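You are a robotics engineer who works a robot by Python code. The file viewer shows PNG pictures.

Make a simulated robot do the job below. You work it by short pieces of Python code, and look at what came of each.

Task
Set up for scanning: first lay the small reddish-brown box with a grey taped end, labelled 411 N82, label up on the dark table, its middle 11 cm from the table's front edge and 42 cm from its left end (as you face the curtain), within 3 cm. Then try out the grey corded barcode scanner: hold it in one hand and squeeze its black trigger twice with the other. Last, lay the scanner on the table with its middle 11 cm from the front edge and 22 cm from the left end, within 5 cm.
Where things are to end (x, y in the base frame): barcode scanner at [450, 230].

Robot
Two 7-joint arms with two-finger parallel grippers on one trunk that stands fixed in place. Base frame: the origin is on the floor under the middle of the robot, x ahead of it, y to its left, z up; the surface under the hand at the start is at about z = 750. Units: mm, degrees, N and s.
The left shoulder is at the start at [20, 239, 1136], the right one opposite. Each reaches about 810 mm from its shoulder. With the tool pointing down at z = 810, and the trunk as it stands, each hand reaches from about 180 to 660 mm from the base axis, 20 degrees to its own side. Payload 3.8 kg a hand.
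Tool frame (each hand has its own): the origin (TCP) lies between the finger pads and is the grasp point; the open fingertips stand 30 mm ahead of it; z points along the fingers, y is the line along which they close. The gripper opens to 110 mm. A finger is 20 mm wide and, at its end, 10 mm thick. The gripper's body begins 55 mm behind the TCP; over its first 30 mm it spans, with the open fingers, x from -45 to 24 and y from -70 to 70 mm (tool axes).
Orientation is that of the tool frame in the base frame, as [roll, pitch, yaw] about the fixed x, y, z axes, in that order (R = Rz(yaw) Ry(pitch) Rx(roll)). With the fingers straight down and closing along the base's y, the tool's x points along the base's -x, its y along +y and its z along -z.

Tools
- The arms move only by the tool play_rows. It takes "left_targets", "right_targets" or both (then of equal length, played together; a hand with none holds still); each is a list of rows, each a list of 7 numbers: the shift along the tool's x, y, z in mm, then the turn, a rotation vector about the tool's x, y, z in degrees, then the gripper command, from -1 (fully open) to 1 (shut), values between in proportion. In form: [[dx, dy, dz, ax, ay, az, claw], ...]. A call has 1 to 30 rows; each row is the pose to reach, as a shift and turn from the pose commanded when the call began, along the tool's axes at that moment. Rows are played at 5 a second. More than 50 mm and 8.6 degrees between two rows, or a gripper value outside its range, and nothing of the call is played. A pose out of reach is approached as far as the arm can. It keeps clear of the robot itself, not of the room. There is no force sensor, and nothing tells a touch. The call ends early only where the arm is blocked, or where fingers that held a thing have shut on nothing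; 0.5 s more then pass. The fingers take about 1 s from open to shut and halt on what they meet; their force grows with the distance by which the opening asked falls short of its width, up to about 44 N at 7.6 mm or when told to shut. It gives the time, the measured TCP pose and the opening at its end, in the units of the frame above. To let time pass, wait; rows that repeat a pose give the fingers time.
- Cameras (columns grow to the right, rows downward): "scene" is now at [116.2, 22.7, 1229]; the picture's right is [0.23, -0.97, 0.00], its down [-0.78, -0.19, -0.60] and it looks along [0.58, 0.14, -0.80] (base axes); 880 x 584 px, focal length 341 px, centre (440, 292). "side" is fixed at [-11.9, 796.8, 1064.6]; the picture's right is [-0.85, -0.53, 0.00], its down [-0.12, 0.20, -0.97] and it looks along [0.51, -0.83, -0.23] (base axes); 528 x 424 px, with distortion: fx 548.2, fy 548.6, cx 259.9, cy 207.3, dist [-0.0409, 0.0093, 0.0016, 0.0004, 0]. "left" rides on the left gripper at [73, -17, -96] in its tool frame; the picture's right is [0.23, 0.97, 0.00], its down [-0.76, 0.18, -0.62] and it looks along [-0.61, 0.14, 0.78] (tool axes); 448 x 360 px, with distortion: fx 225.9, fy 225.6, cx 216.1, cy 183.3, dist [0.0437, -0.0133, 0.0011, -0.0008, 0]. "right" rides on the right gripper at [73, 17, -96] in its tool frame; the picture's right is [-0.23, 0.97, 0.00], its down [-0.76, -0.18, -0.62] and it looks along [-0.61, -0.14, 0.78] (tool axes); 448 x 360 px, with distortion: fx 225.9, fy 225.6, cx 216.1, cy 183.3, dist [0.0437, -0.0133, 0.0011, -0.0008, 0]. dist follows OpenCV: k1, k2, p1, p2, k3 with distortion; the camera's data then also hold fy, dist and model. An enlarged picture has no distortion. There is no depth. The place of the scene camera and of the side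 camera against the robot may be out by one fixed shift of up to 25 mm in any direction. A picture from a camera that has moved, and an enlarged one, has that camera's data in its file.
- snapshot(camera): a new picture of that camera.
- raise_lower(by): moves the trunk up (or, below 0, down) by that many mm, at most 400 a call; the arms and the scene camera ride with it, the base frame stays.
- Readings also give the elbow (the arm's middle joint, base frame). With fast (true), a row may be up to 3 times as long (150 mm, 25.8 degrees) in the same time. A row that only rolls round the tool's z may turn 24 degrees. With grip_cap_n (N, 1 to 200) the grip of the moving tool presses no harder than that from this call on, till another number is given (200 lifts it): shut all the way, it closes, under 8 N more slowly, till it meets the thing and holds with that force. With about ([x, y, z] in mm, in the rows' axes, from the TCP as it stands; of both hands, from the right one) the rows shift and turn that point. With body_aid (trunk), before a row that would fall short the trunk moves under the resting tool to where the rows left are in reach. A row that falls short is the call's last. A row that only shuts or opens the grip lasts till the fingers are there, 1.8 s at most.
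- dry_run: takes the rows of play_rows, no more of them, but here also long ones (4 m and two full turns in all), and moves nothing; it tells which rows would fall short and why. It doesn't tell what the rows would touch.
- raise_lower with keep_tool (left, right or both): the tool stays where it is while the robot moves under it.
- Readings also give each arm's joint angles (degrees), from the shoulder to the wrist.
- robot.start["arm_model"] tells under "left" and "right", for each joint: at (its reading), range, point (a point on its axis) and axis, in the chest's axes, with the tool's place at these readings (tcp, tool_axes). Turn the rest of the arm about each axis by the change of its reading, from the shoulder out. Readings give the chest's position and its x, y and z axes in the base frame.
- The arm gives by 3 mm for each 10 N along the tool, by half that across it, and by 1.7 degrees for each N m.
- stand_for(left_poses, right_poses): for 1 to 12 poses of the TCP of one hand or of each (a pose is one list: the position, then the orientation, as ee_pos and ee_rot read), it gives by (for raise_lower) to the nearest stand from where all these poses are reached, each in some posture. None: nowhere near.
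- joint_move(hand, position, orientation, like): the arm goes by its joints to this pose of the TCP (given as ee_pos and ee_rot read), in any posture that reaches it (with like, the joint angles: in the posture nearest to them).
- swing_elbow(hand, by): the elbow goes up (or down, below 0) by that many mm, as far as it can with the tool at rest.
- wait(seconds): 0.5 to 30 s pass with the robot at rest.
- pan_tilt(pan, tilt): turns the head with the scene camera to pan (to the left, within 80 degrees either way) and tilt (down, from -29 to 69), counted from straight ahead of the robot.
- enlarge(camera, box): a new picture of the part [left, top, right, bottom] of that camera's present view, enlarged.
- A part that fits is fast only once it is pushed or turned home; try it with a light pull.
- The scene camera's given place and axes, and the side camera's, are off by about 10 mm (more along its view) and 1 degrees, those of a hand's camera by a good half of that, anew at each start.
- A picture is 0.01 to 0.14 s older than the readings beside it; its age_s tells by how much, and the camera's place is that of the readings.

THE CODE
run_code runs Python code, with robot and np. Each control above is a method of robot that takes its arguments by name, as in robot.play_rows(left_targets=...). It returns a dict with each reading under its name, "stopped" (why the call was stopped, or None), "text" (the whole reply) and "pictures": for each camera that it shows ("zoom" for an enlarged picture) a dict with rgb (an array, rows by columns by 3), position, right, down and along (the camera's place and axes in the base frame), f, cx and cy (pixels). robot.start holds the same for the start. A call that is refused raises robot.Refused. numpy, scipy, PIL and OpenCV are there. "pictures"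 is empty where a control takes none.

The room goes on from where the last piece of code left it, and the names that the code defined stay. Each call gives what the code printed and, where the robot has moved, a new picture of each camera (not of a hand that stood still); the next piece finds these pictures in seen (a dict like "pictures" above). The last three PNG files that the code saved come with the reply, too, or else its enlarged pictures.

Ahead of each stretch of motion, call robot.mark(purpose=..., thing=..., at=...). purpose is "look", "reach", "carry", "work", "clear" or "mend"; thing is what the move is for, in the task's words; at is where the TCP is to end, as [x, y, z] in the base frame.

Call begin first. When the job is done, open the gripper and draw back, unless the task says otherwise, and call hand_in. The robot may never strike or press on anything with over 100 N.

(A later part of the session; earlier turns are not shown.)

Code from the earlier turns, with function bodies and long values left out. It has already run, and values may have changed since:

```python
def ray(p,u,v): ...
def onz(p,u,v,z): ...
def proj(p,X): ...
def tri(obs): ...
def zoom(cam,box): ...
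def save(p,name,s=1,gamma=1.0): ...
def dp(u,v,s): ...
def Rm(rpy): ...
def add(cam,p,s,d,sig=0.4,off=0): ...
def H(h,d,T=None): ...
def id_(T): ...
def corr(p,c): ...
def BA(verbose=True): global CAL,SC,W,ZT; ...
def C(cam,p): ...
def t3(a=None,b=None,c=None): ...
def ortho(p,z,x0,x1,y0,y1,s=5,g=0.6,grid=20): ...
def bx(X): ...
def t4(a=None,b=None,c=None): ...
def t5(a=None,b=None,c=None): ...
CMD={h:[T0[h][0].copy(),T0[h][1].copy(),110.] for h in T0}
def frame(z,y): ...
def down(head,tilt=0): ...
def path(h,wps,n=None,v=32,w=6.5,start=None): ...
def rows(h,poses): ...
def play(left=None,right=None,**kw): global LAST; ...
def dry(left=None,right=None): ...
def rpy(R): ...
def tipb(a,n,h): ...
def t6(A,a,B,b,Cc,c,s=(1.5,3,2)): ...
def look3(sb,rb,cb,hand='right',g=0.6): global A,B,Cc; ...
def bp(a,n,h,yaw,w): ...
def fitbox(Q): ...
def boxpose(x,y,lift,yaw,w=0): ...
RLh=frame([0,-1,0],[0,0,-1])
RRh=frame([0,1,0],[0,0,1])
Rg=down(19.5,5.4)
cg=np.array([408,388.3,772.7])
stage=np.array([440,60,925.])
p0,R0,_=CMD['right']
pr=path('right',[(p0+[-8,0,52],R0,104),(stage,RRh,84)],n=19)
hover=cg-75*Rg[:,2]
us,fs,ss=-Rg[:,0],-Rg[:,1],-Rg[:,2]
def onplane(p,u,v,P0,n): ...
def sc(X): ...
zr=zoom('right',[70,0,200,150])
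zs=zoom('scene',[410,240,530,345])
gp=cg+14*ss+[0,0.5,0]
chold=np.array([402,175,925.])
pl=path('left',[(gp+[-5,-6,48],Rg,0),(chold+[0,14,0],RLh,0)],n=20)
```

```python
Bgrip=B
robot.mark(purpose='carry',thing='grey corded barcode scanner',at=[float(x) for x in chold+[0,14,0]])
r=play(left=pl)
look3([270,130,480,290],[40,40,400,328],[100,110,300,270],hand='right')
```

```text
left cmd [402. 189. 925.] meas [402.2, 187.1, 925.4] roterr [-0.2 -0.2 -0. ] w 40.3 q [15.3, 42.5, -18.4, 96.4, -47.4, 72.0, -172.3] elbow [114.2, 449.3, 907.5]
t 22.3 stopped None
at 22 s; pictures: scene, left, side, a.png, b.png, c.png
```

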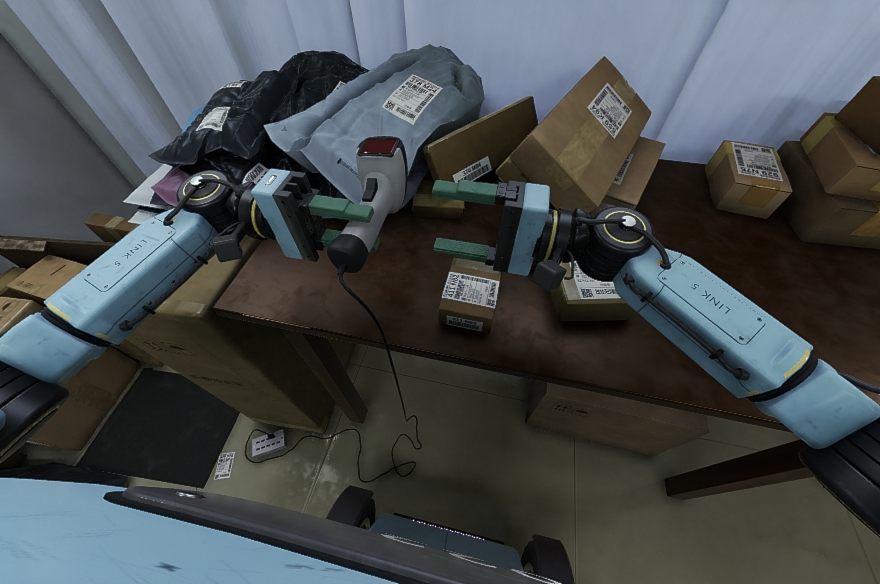

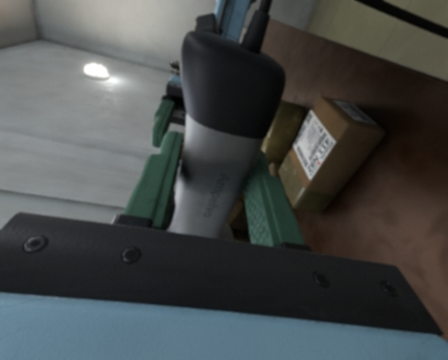

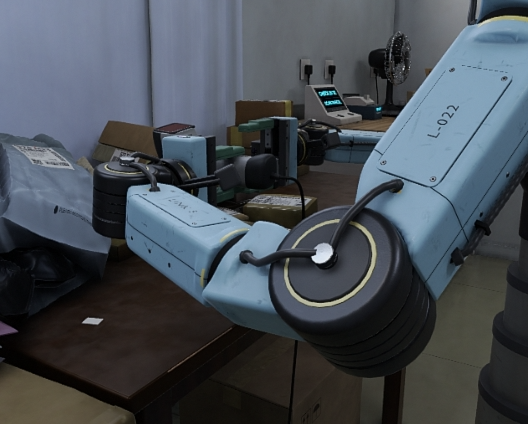

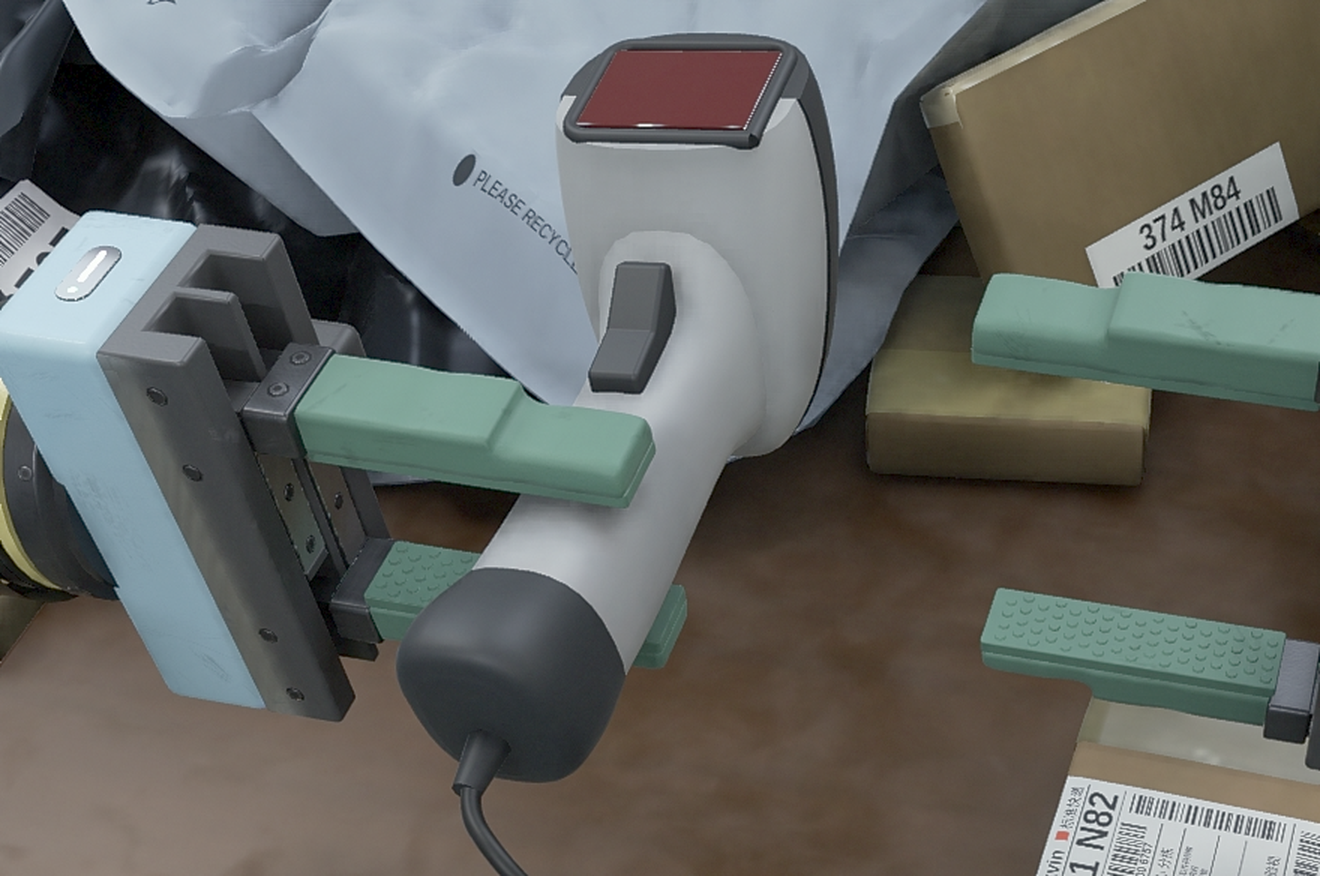

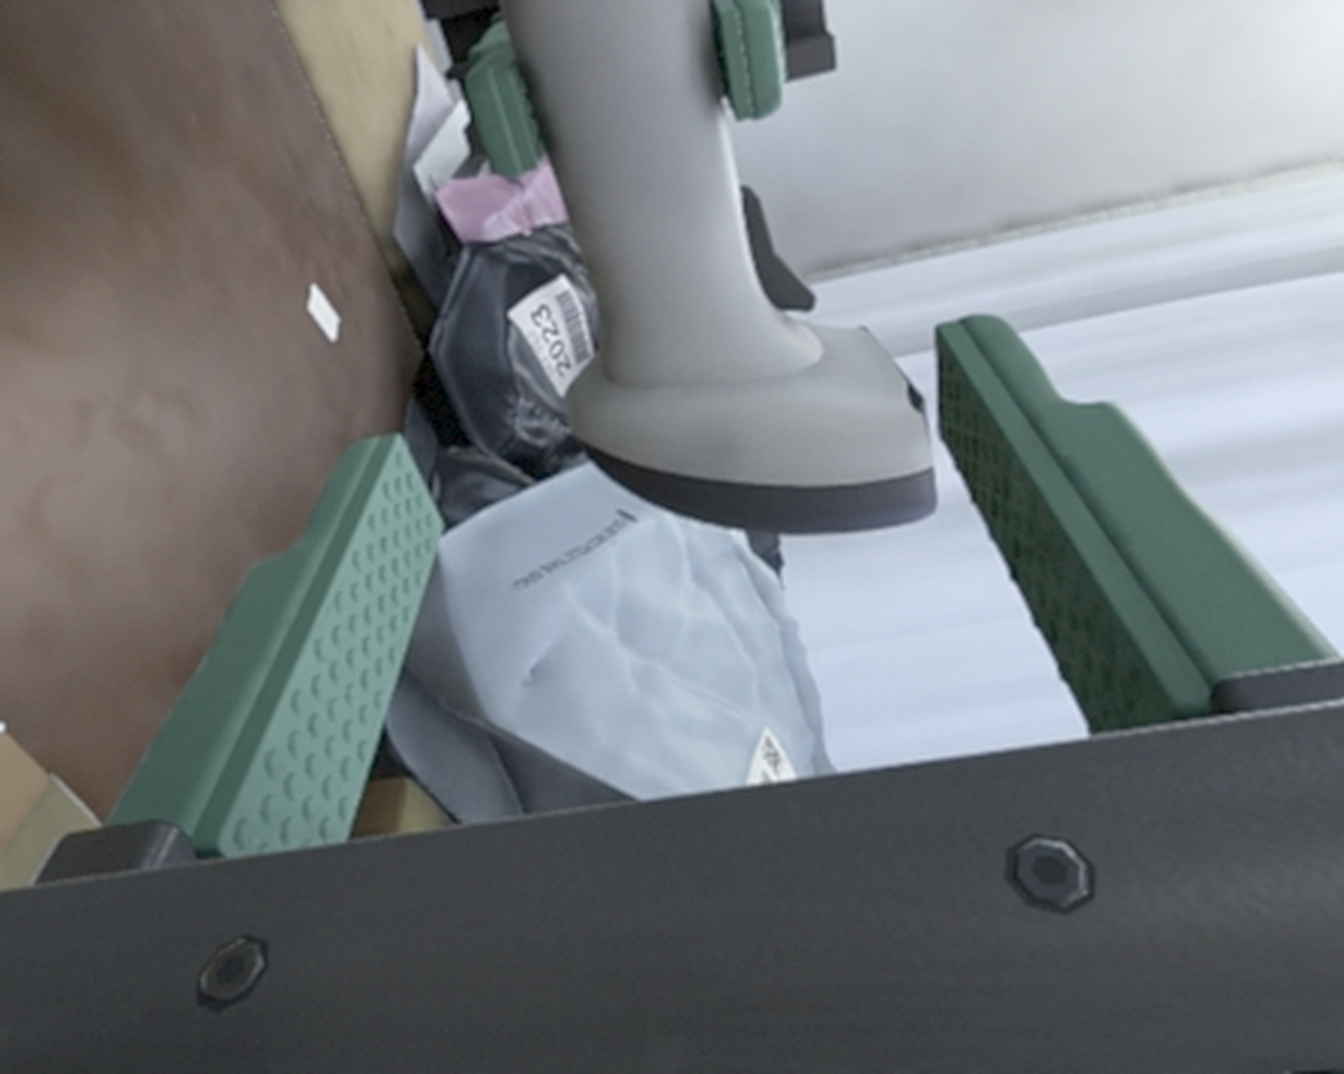

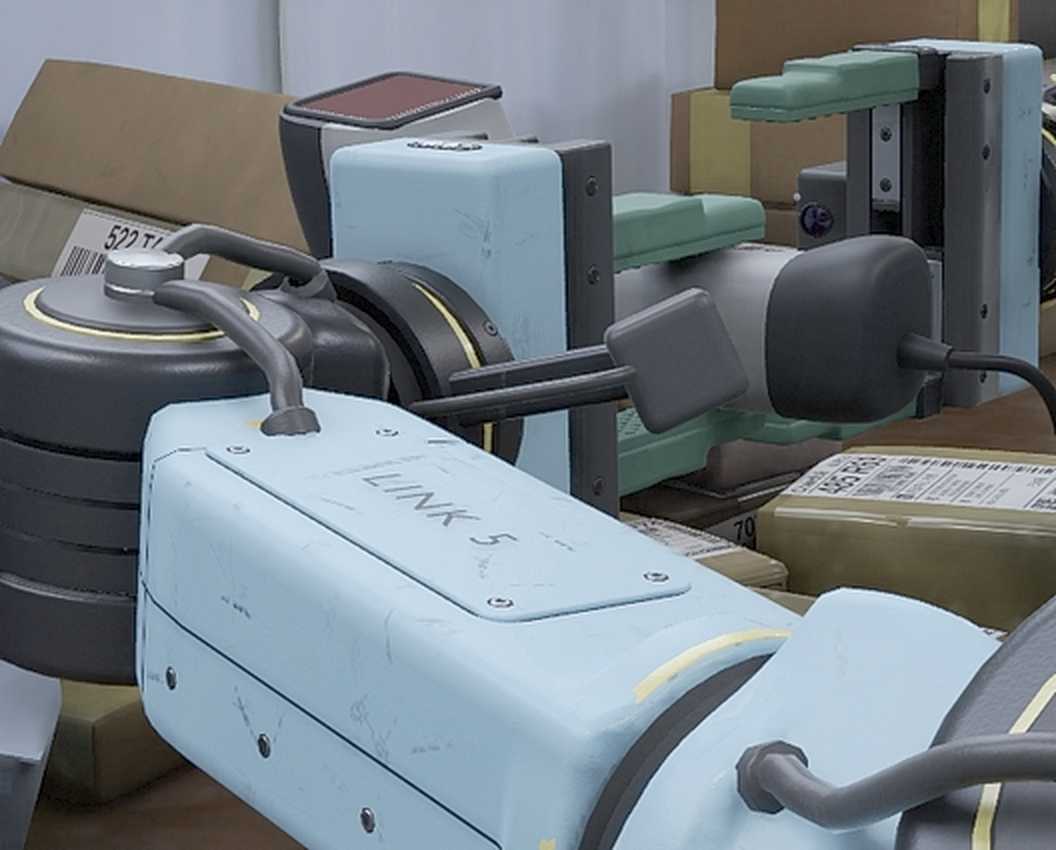

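```python
for nm,a,b in[('trig top',(664,265),(815,298)),('trig mid',(655,331),(777,258)),('trig low',(636,379),(757,200)),('Lfinger far',(655,448),(735,118))]:
    X,e=t6(A,a,B,b,Cc,None);print(nm,X,e)
for y in (172.5,):
    print('back',[onplane(B,*dp(*uv,3),np.array([0,y,0]),np.array([0,1,0])).round(1) for uv in[(545,150),(570,225),(590,290),(598,335),(590,365),(568,400)]])
print('trig',[onplane(B,*dp(*uv,3),np.array([0,166,0]),np.array([0,1,0])).round(1) for uv in[(743,186),(757,197),(777,258),(815,296),(810,310)]])
tg=np.array([444.5,161,928.5])
pr=path('right',[(tg,RRh,72)],n=7);dry(right=pr)
```

```text
trig top [458.4 170.4 960.4] [0.1, 0.1]
trig mid [445.7 169.3 952.2] [0.7, 0.7]
trig low [431.5 169.4 949.5] [0.8, 0.8]
Lfinger far [411.5 158.5 947.3] [0.3, 0.3]
back [array([412.1, 172.5, 906. ]), array([429.1, 172.5, 906.8]), array([445.3, 172.5, 907.2]), array([457.2, 172.5, 906.1]), array([464.8, 172.5, 901.9]), array([473.4, 172.5, 893.4])]
trig [array([427.4, 166. , 947.3]), array([430.4, 166. , 950. ]), array([445. , 166. , 952.5]), array([456.1, 166. , 960.1]), array([459.3, 166. , 958.6])]
every row is in reach
at 23 s; pictures: scene, side
```

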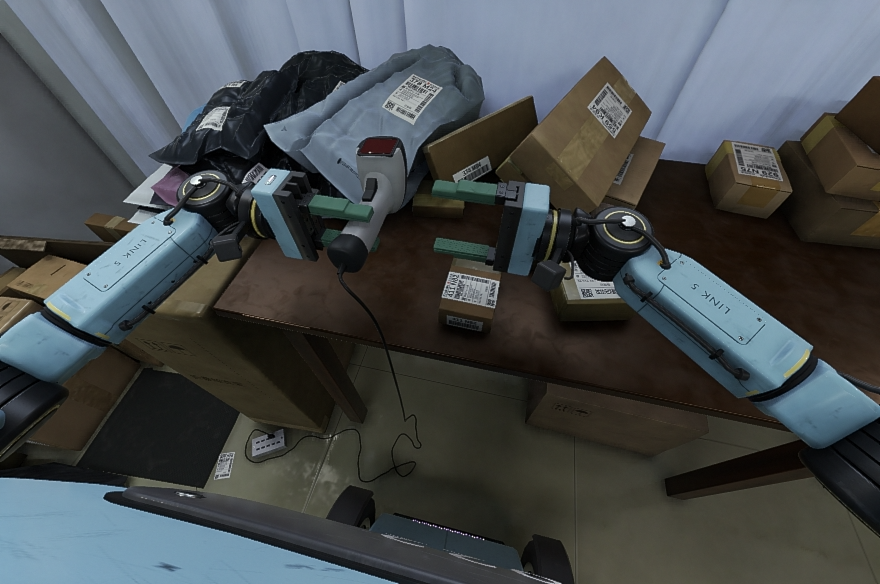

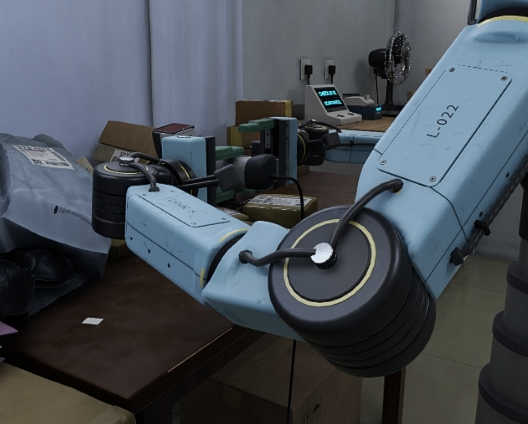

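```python
tg=np.array([445,164,930.7])
robot.mark(purpose='reach',thing='black trigger of the barcode scanner',at=[float(x) for x in tg])
r=play(right=path('right',[(tg,RRh,72)],n=7))
look3([320,125,440,255],[110,80,320,248],[130,110,230,190],hand='right')
A0,B0,C0=A,B,Cc
```

```text
right cmd [445.  164.  930.7] meas [444.7, 163.0, 930.4] roterr [-0.1 -0.  -0. ] w 73.0 q [43.4, 7.4, -57.9, 78.6, -60.8, 37.1, -167.0] elbow [252.8, -254.7, 912.9]
t 24.9 stopped None
at 25 s; pictures: scene, right, side, a.png, b.png, c.png
```

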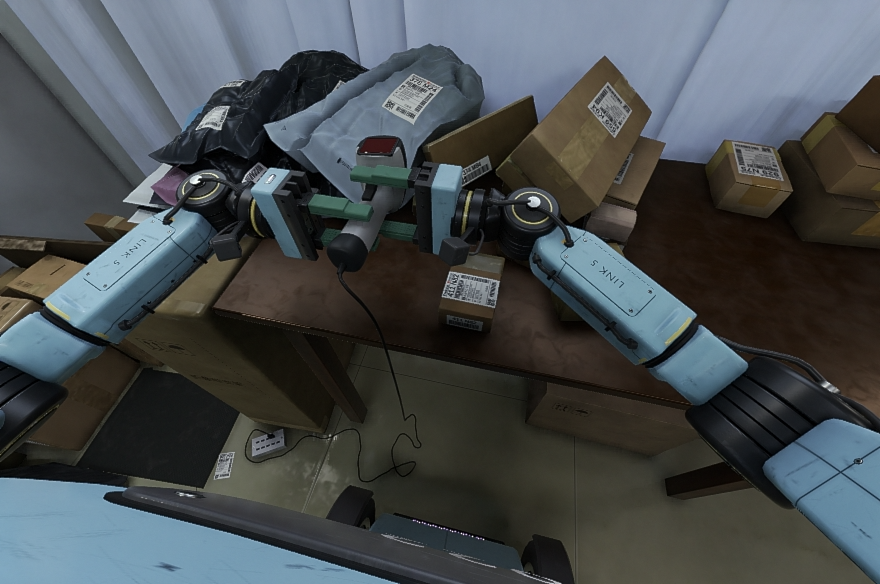

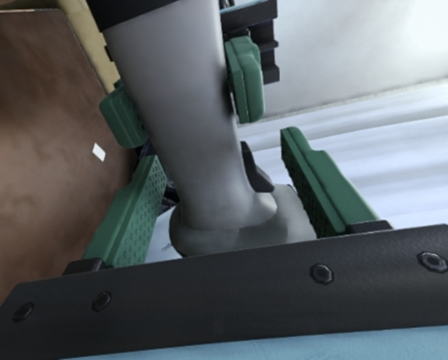

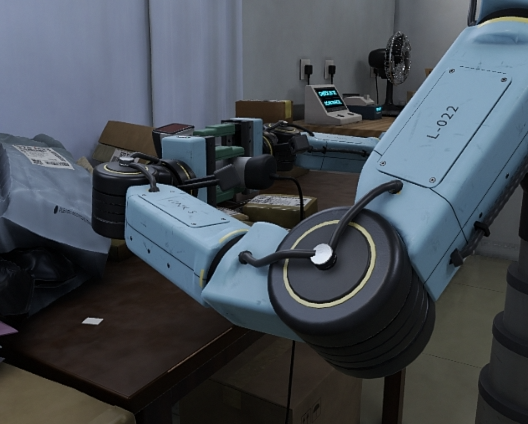

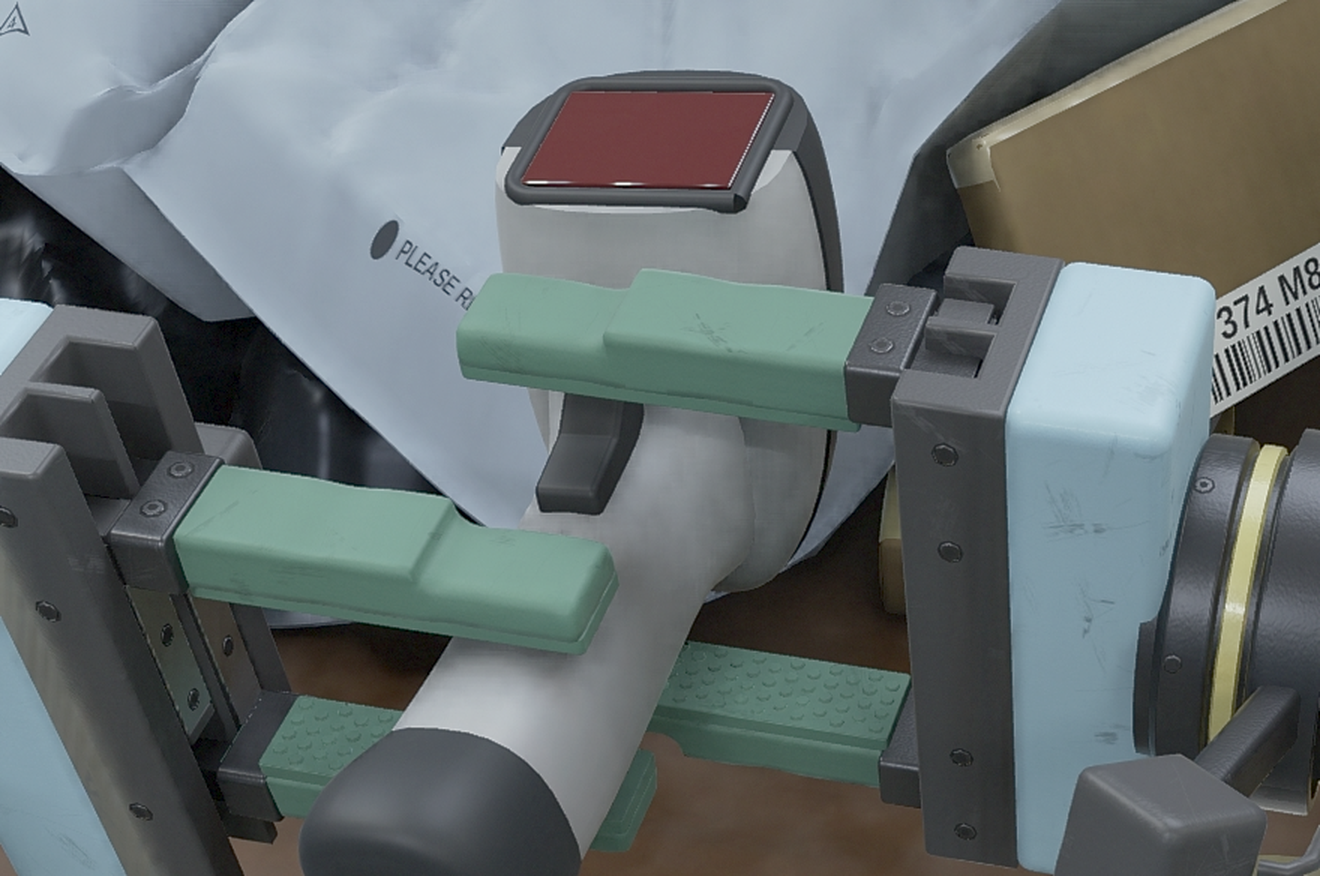

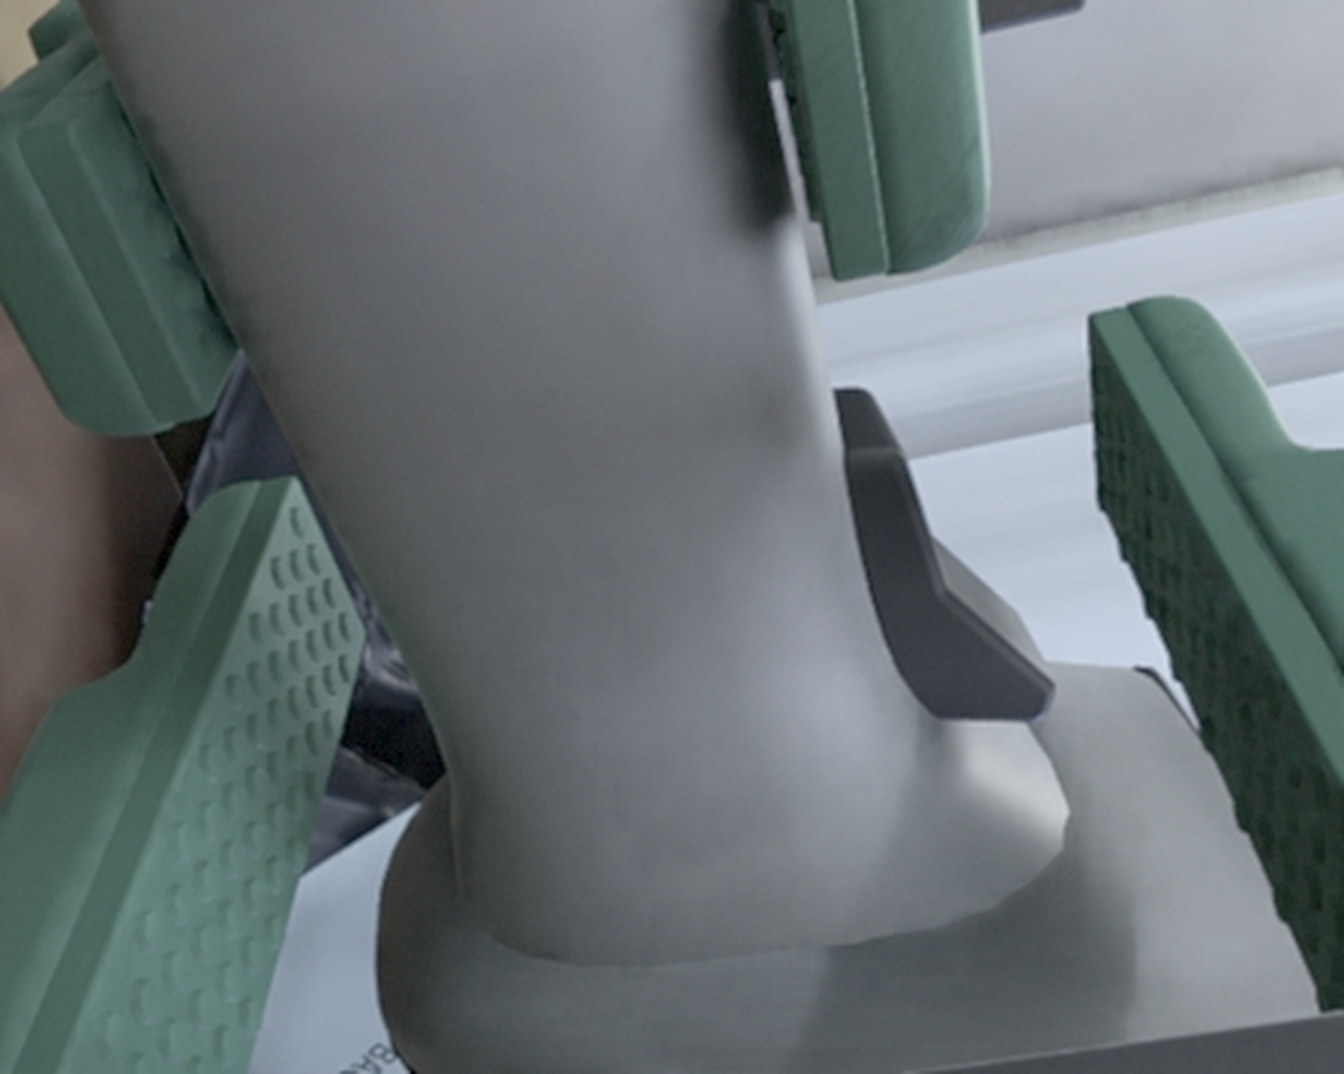

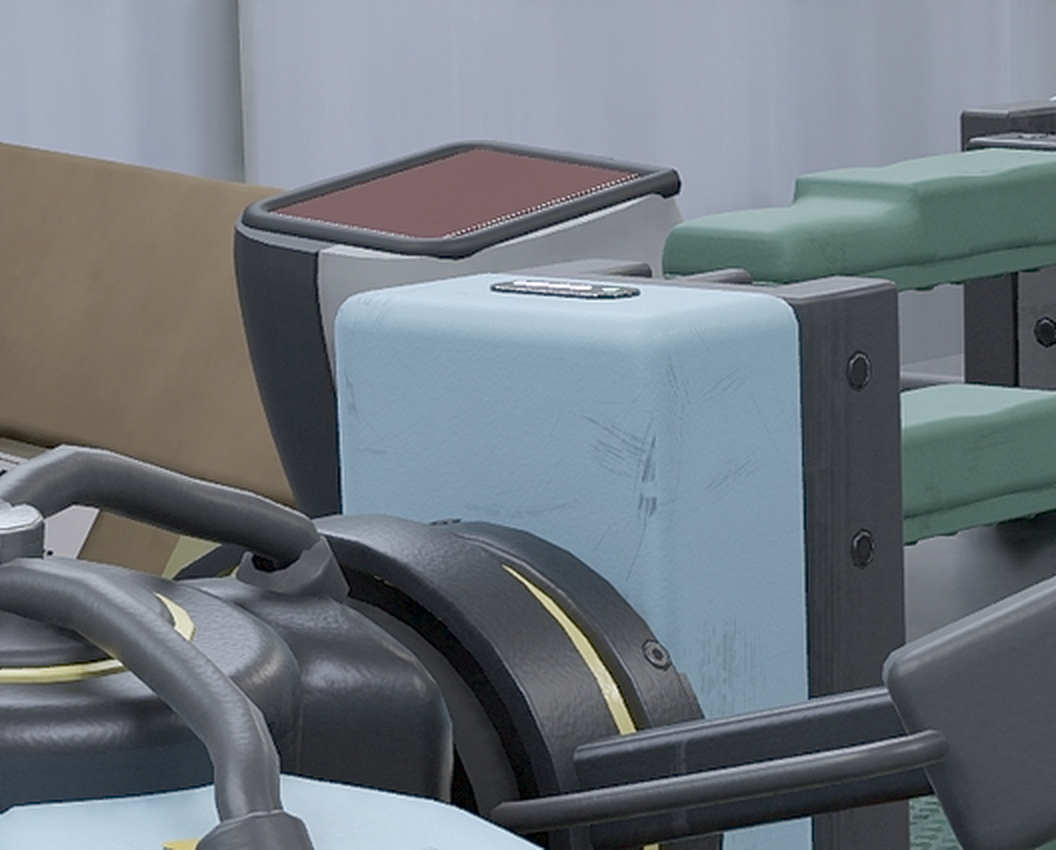

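```python
robot.mark(purpose='work',thing='black trigger of the barcode scanner',at=[float(x) for x in tg])
r=play(right=[[tg,RRh,0]],grip_cap_n=20)
print(r['left_ee_pos'],r['left_ee_rot'],r['left_width'])
look3([320,125,440,255],[110,80,320,248],[130,110,230,190],hand='right')
A1,B1,C1=A,B,Cc
```

```text
right cmd [445.  164.  930.7] meas [444.2, 162.6, 929.8] roterr [-0.  -0.  -0.1] w 47.7 q [43.3, 7.5, -57.9, 78.6, -60.9, 37.1, -167.1] elbow [252.8, -254.7, 912.9]
t 26.8 stopped None
[402.7, 187.6, 925.7] [-90.1, 0.0, -179.8] 40.3
at 27 s; pictures: scene, right, side, a.png, b.png, c.png
```

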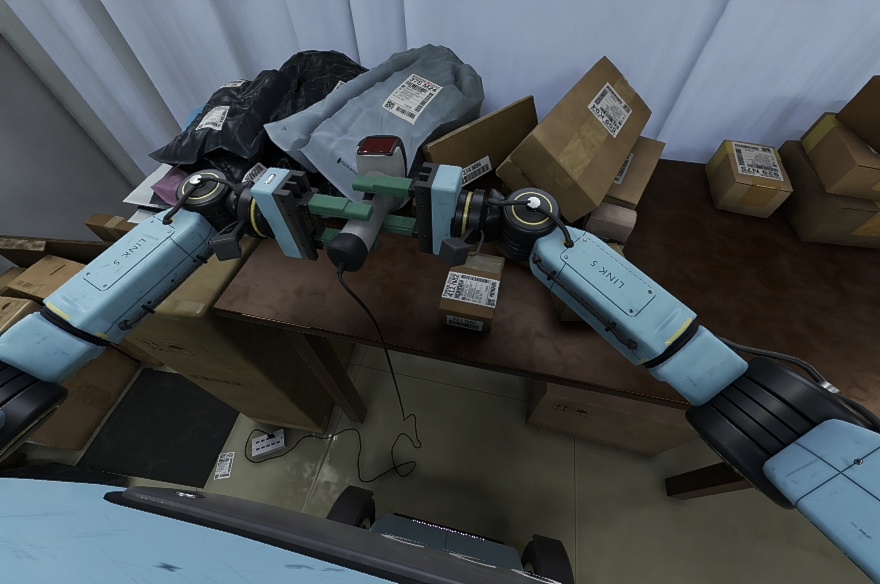

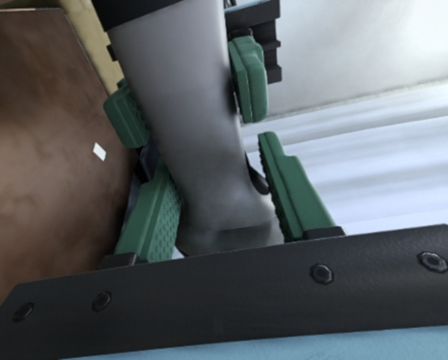

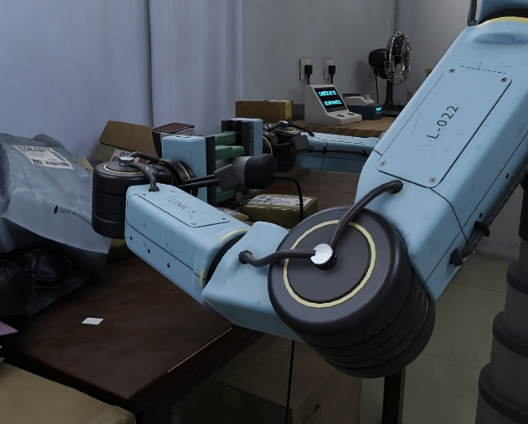

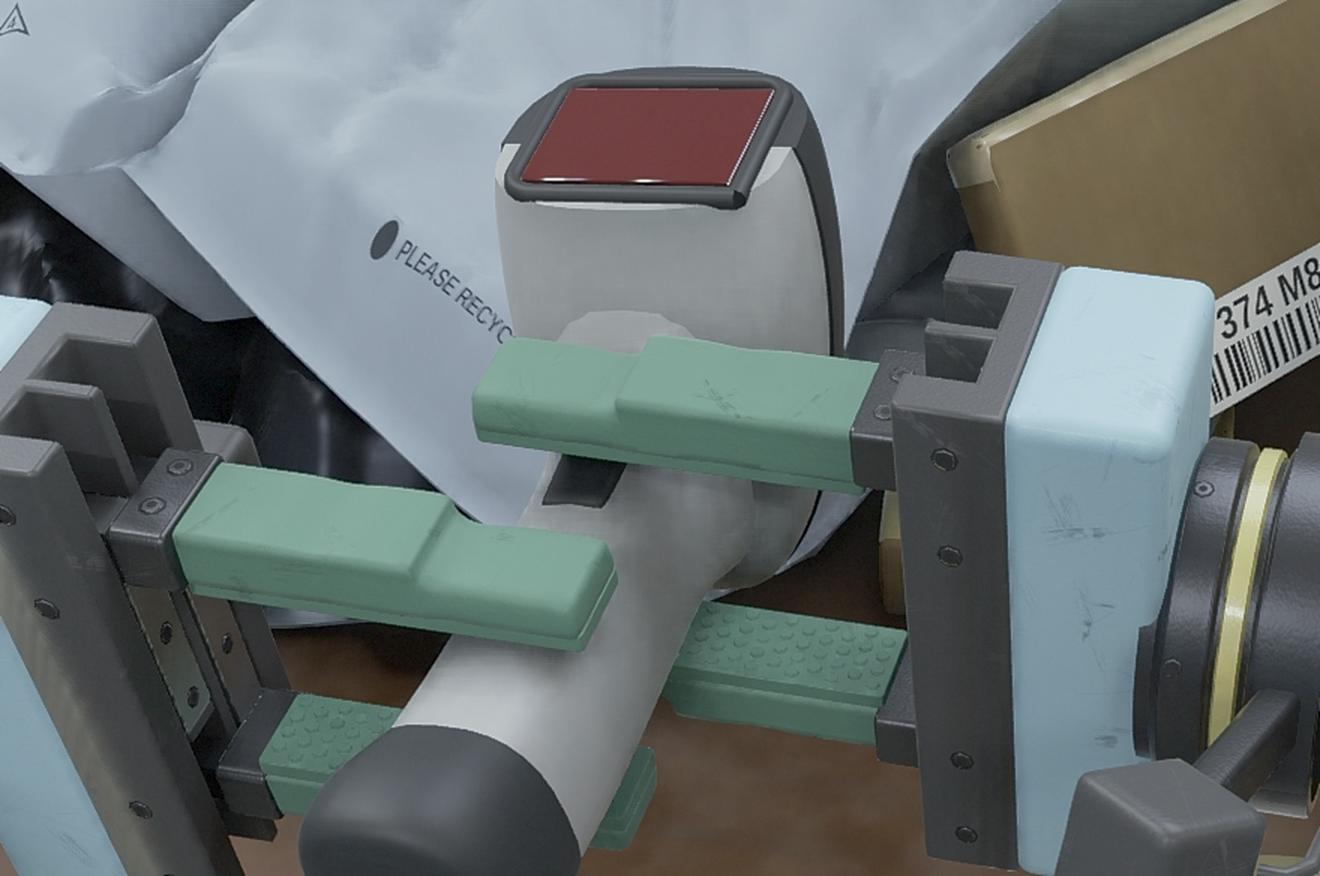

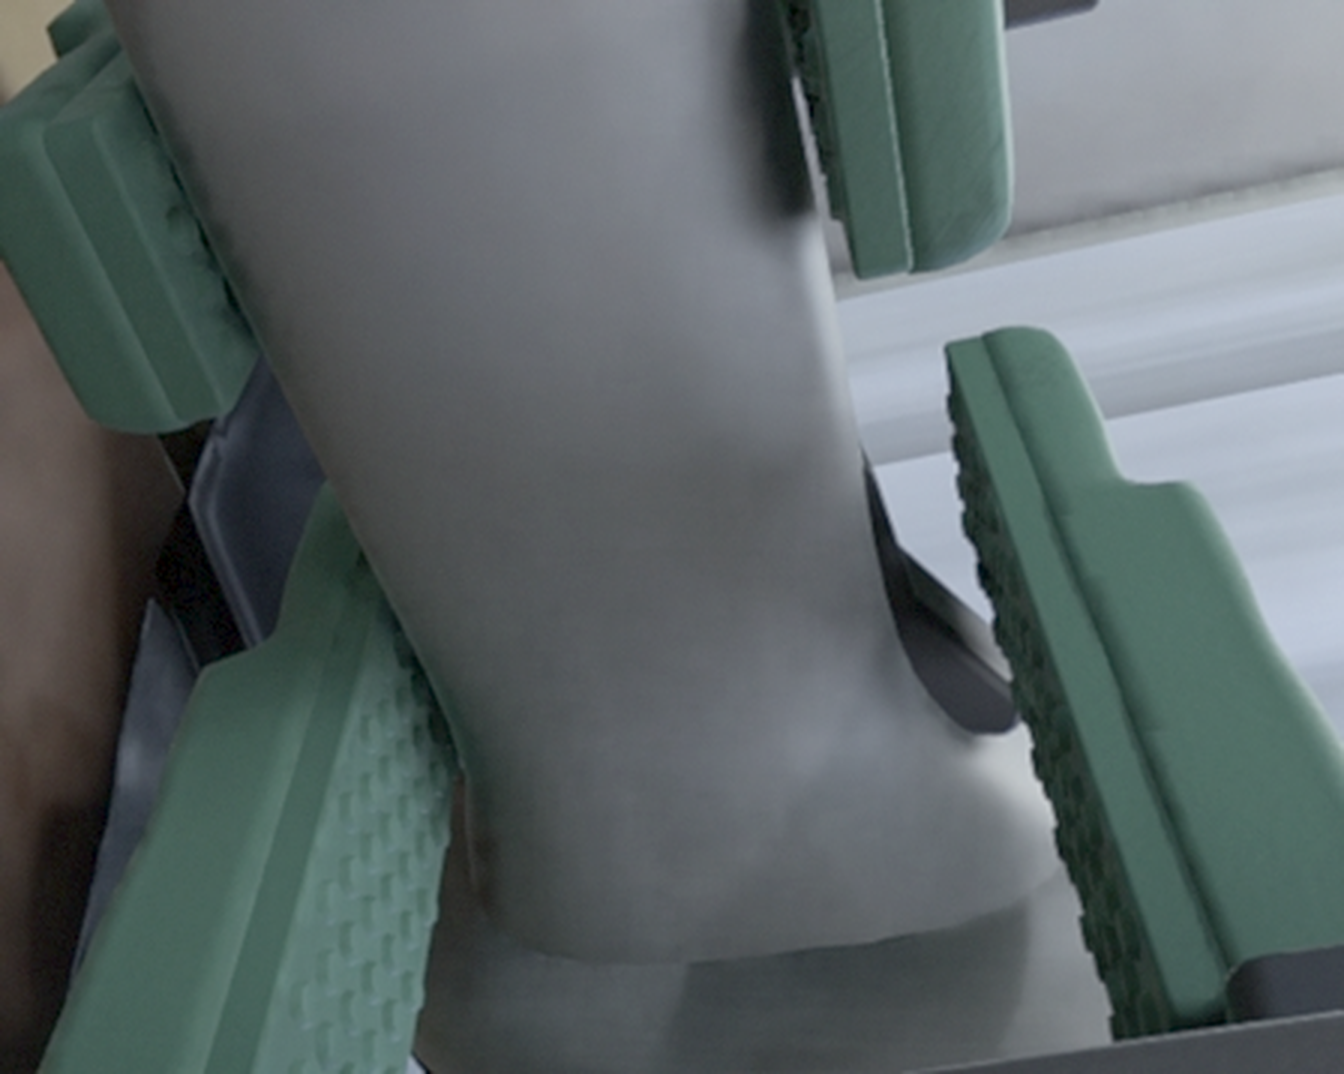

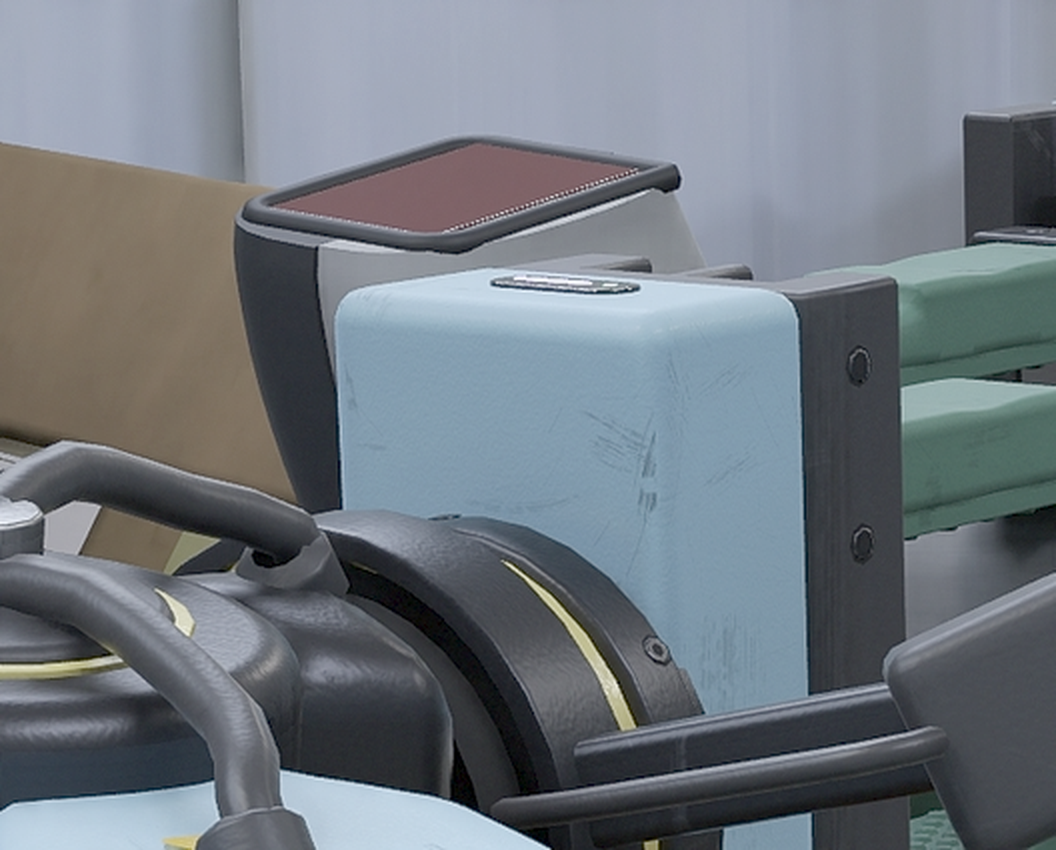

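```python
r=play(right=[[tg,RRh,68]])
look3([320,125,440,255],[110,80,320,248],[130,110,230,190],hand='right')
save(np.hstack([B0['rgb'],B1['rgb'],B['rgb']]),'c.png',1.3,0.6)
```

```text
right cmd [445.  164.  930.7] meas [446.2, 163.4, 931.6] roterr [-0.  -0.  -0.3] w 67.7 q [43.4, 7.5, -57.9, 78.6, -60.9, 37.0, -167.0] elbow [252.8, -254.7, 912.9]
t 27.4 stopped None
at 27 s; pictures: scene, right, side, a.png, b.png, c.png
```

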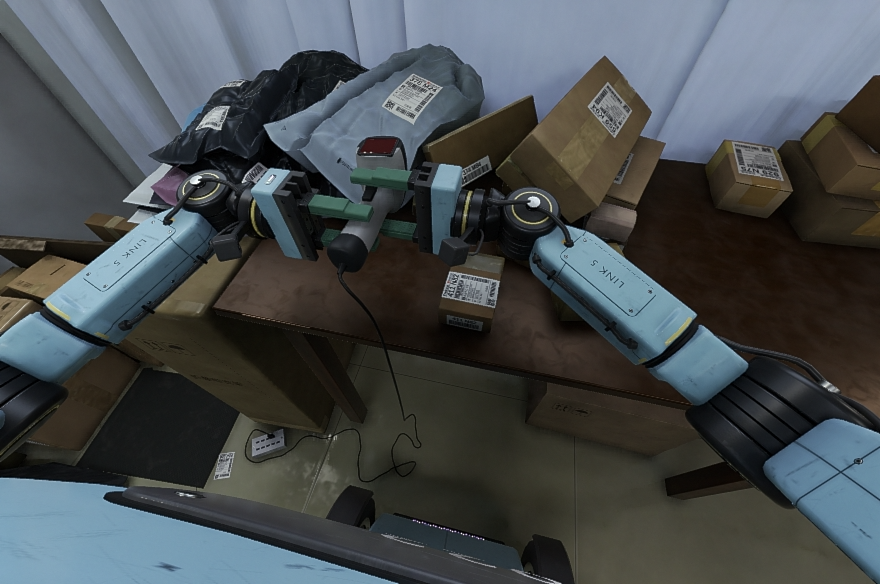

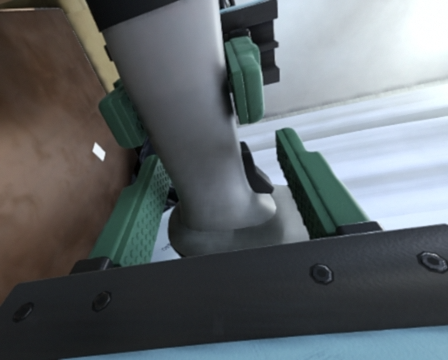

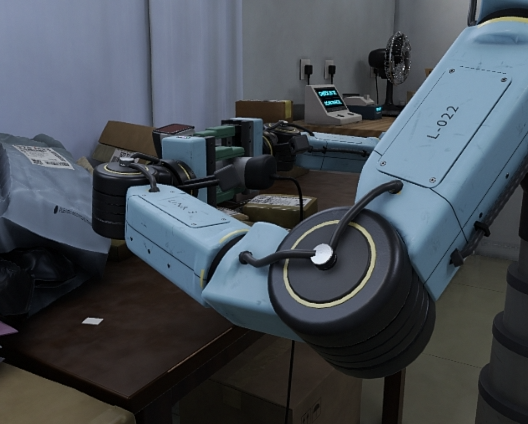

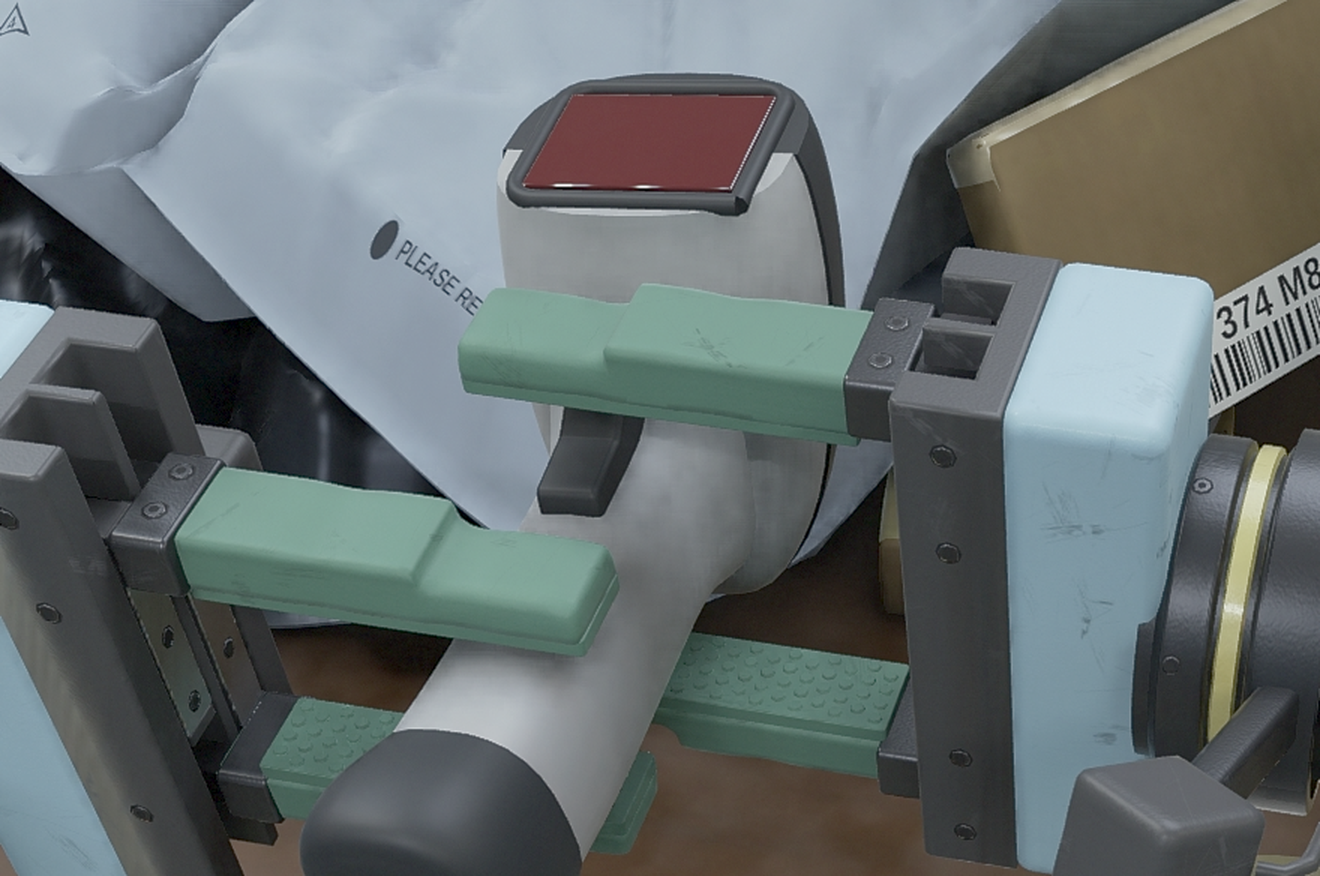

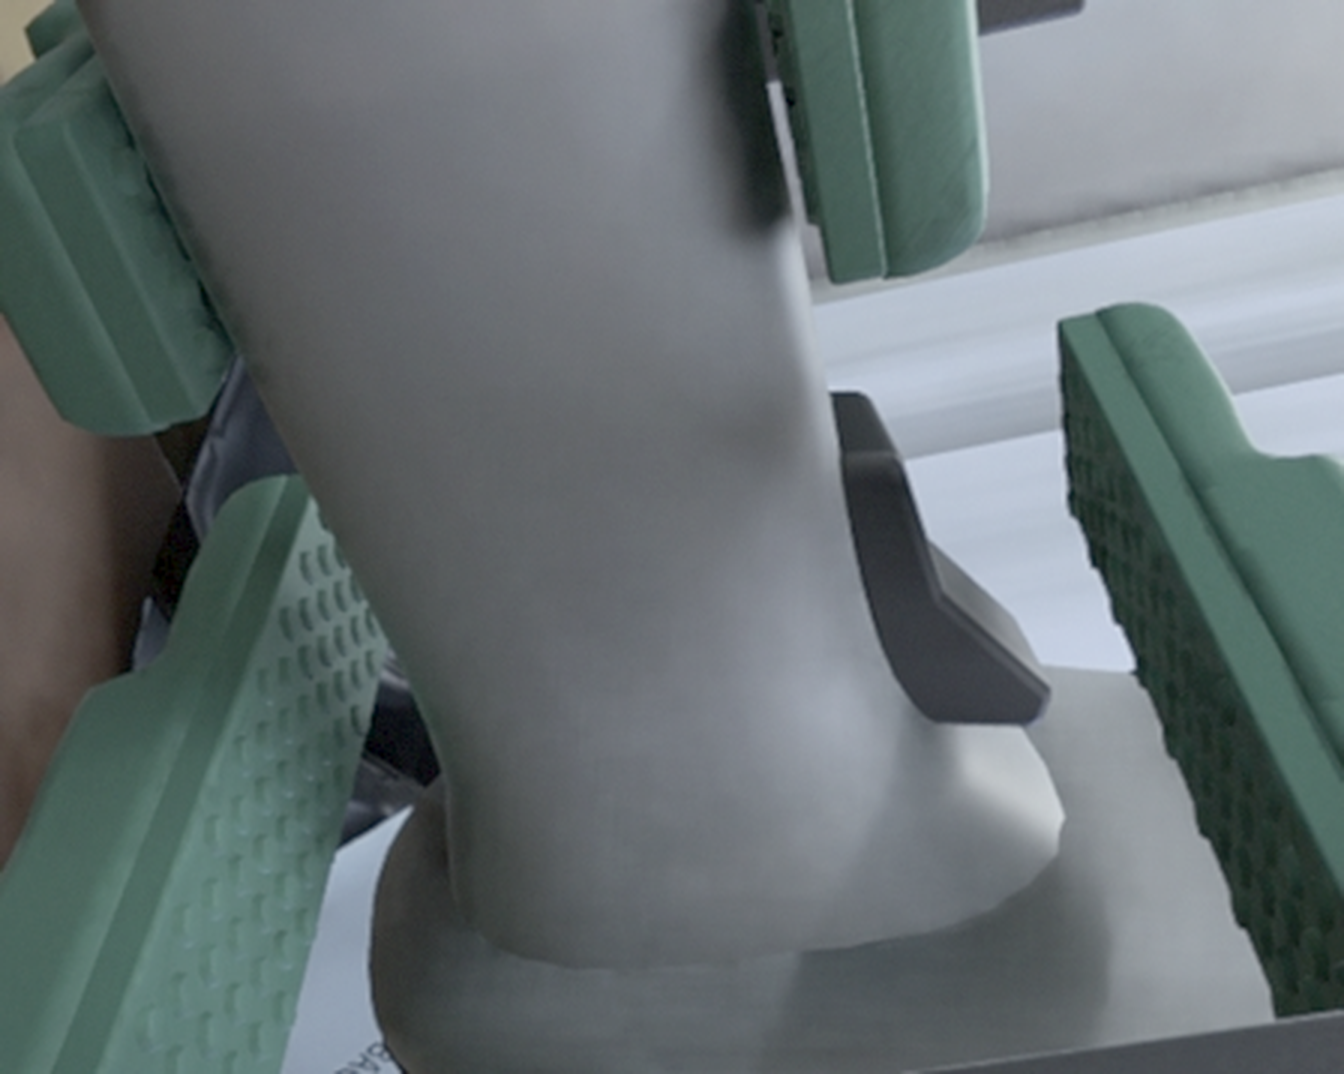

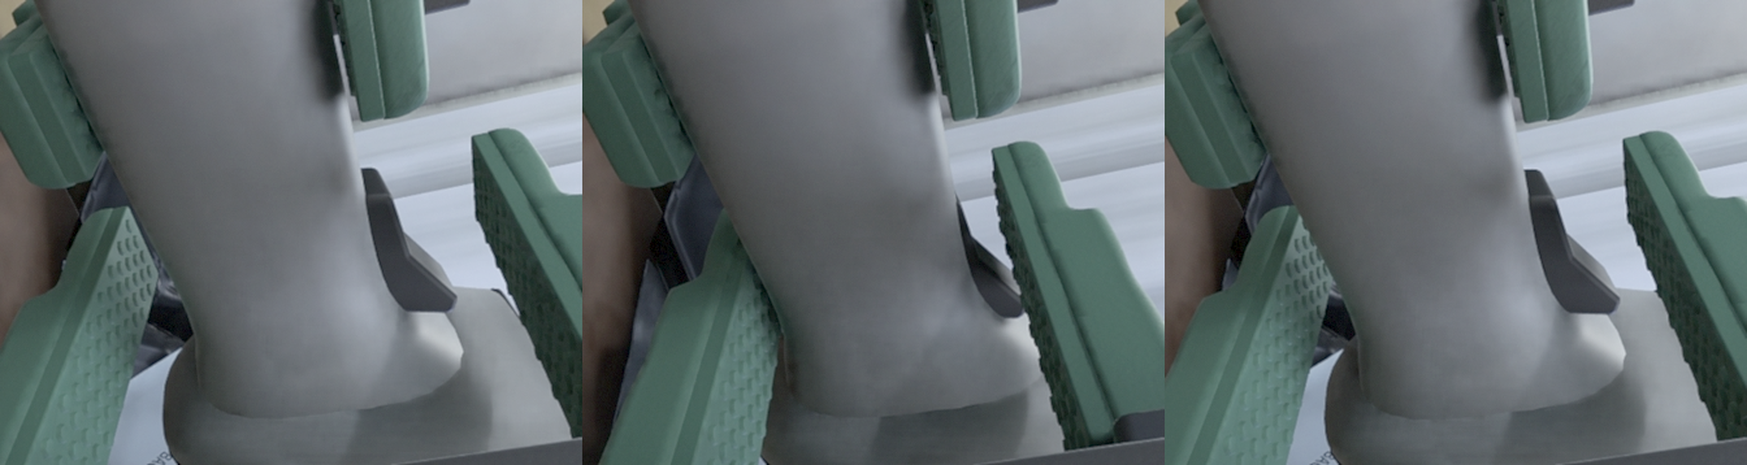

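```python
r=play(right=[[tg,RRh,0]],grip_cap_n=20)
print(r['left_ee_pos'],r['left_ee_rot'],r['left_width'])
B2=zoom('right',[110,80,320,248])
save(np.hstack([B0['rgb'],B1['rgb'],B2['rgb']]),'c.png',1.3,0.6)
Bl=zoom('left',[40,40,400,280])
save(np.hstack([Bgrip['rgb'],Bl['rgb']]),'b.png',1.8,0.6)
```

```text
right cmd [445.  164.  930.7] meas [444.4, 163.7, 930.5] roterr [ 0.2 -0.2 -0.3] w 47.9 q [43.4, 7.6, -58.0, 78.7, -61.1, 36.9, -166.9] elbow [253.0, -255.2, 913.8]
t 29.5 stopped None
[402.0, 187.6, 926.2] [-90.1, 0.0, -179.8] 40.3
at 29 s; pictures: scene, right, side, c.png, b.png
```

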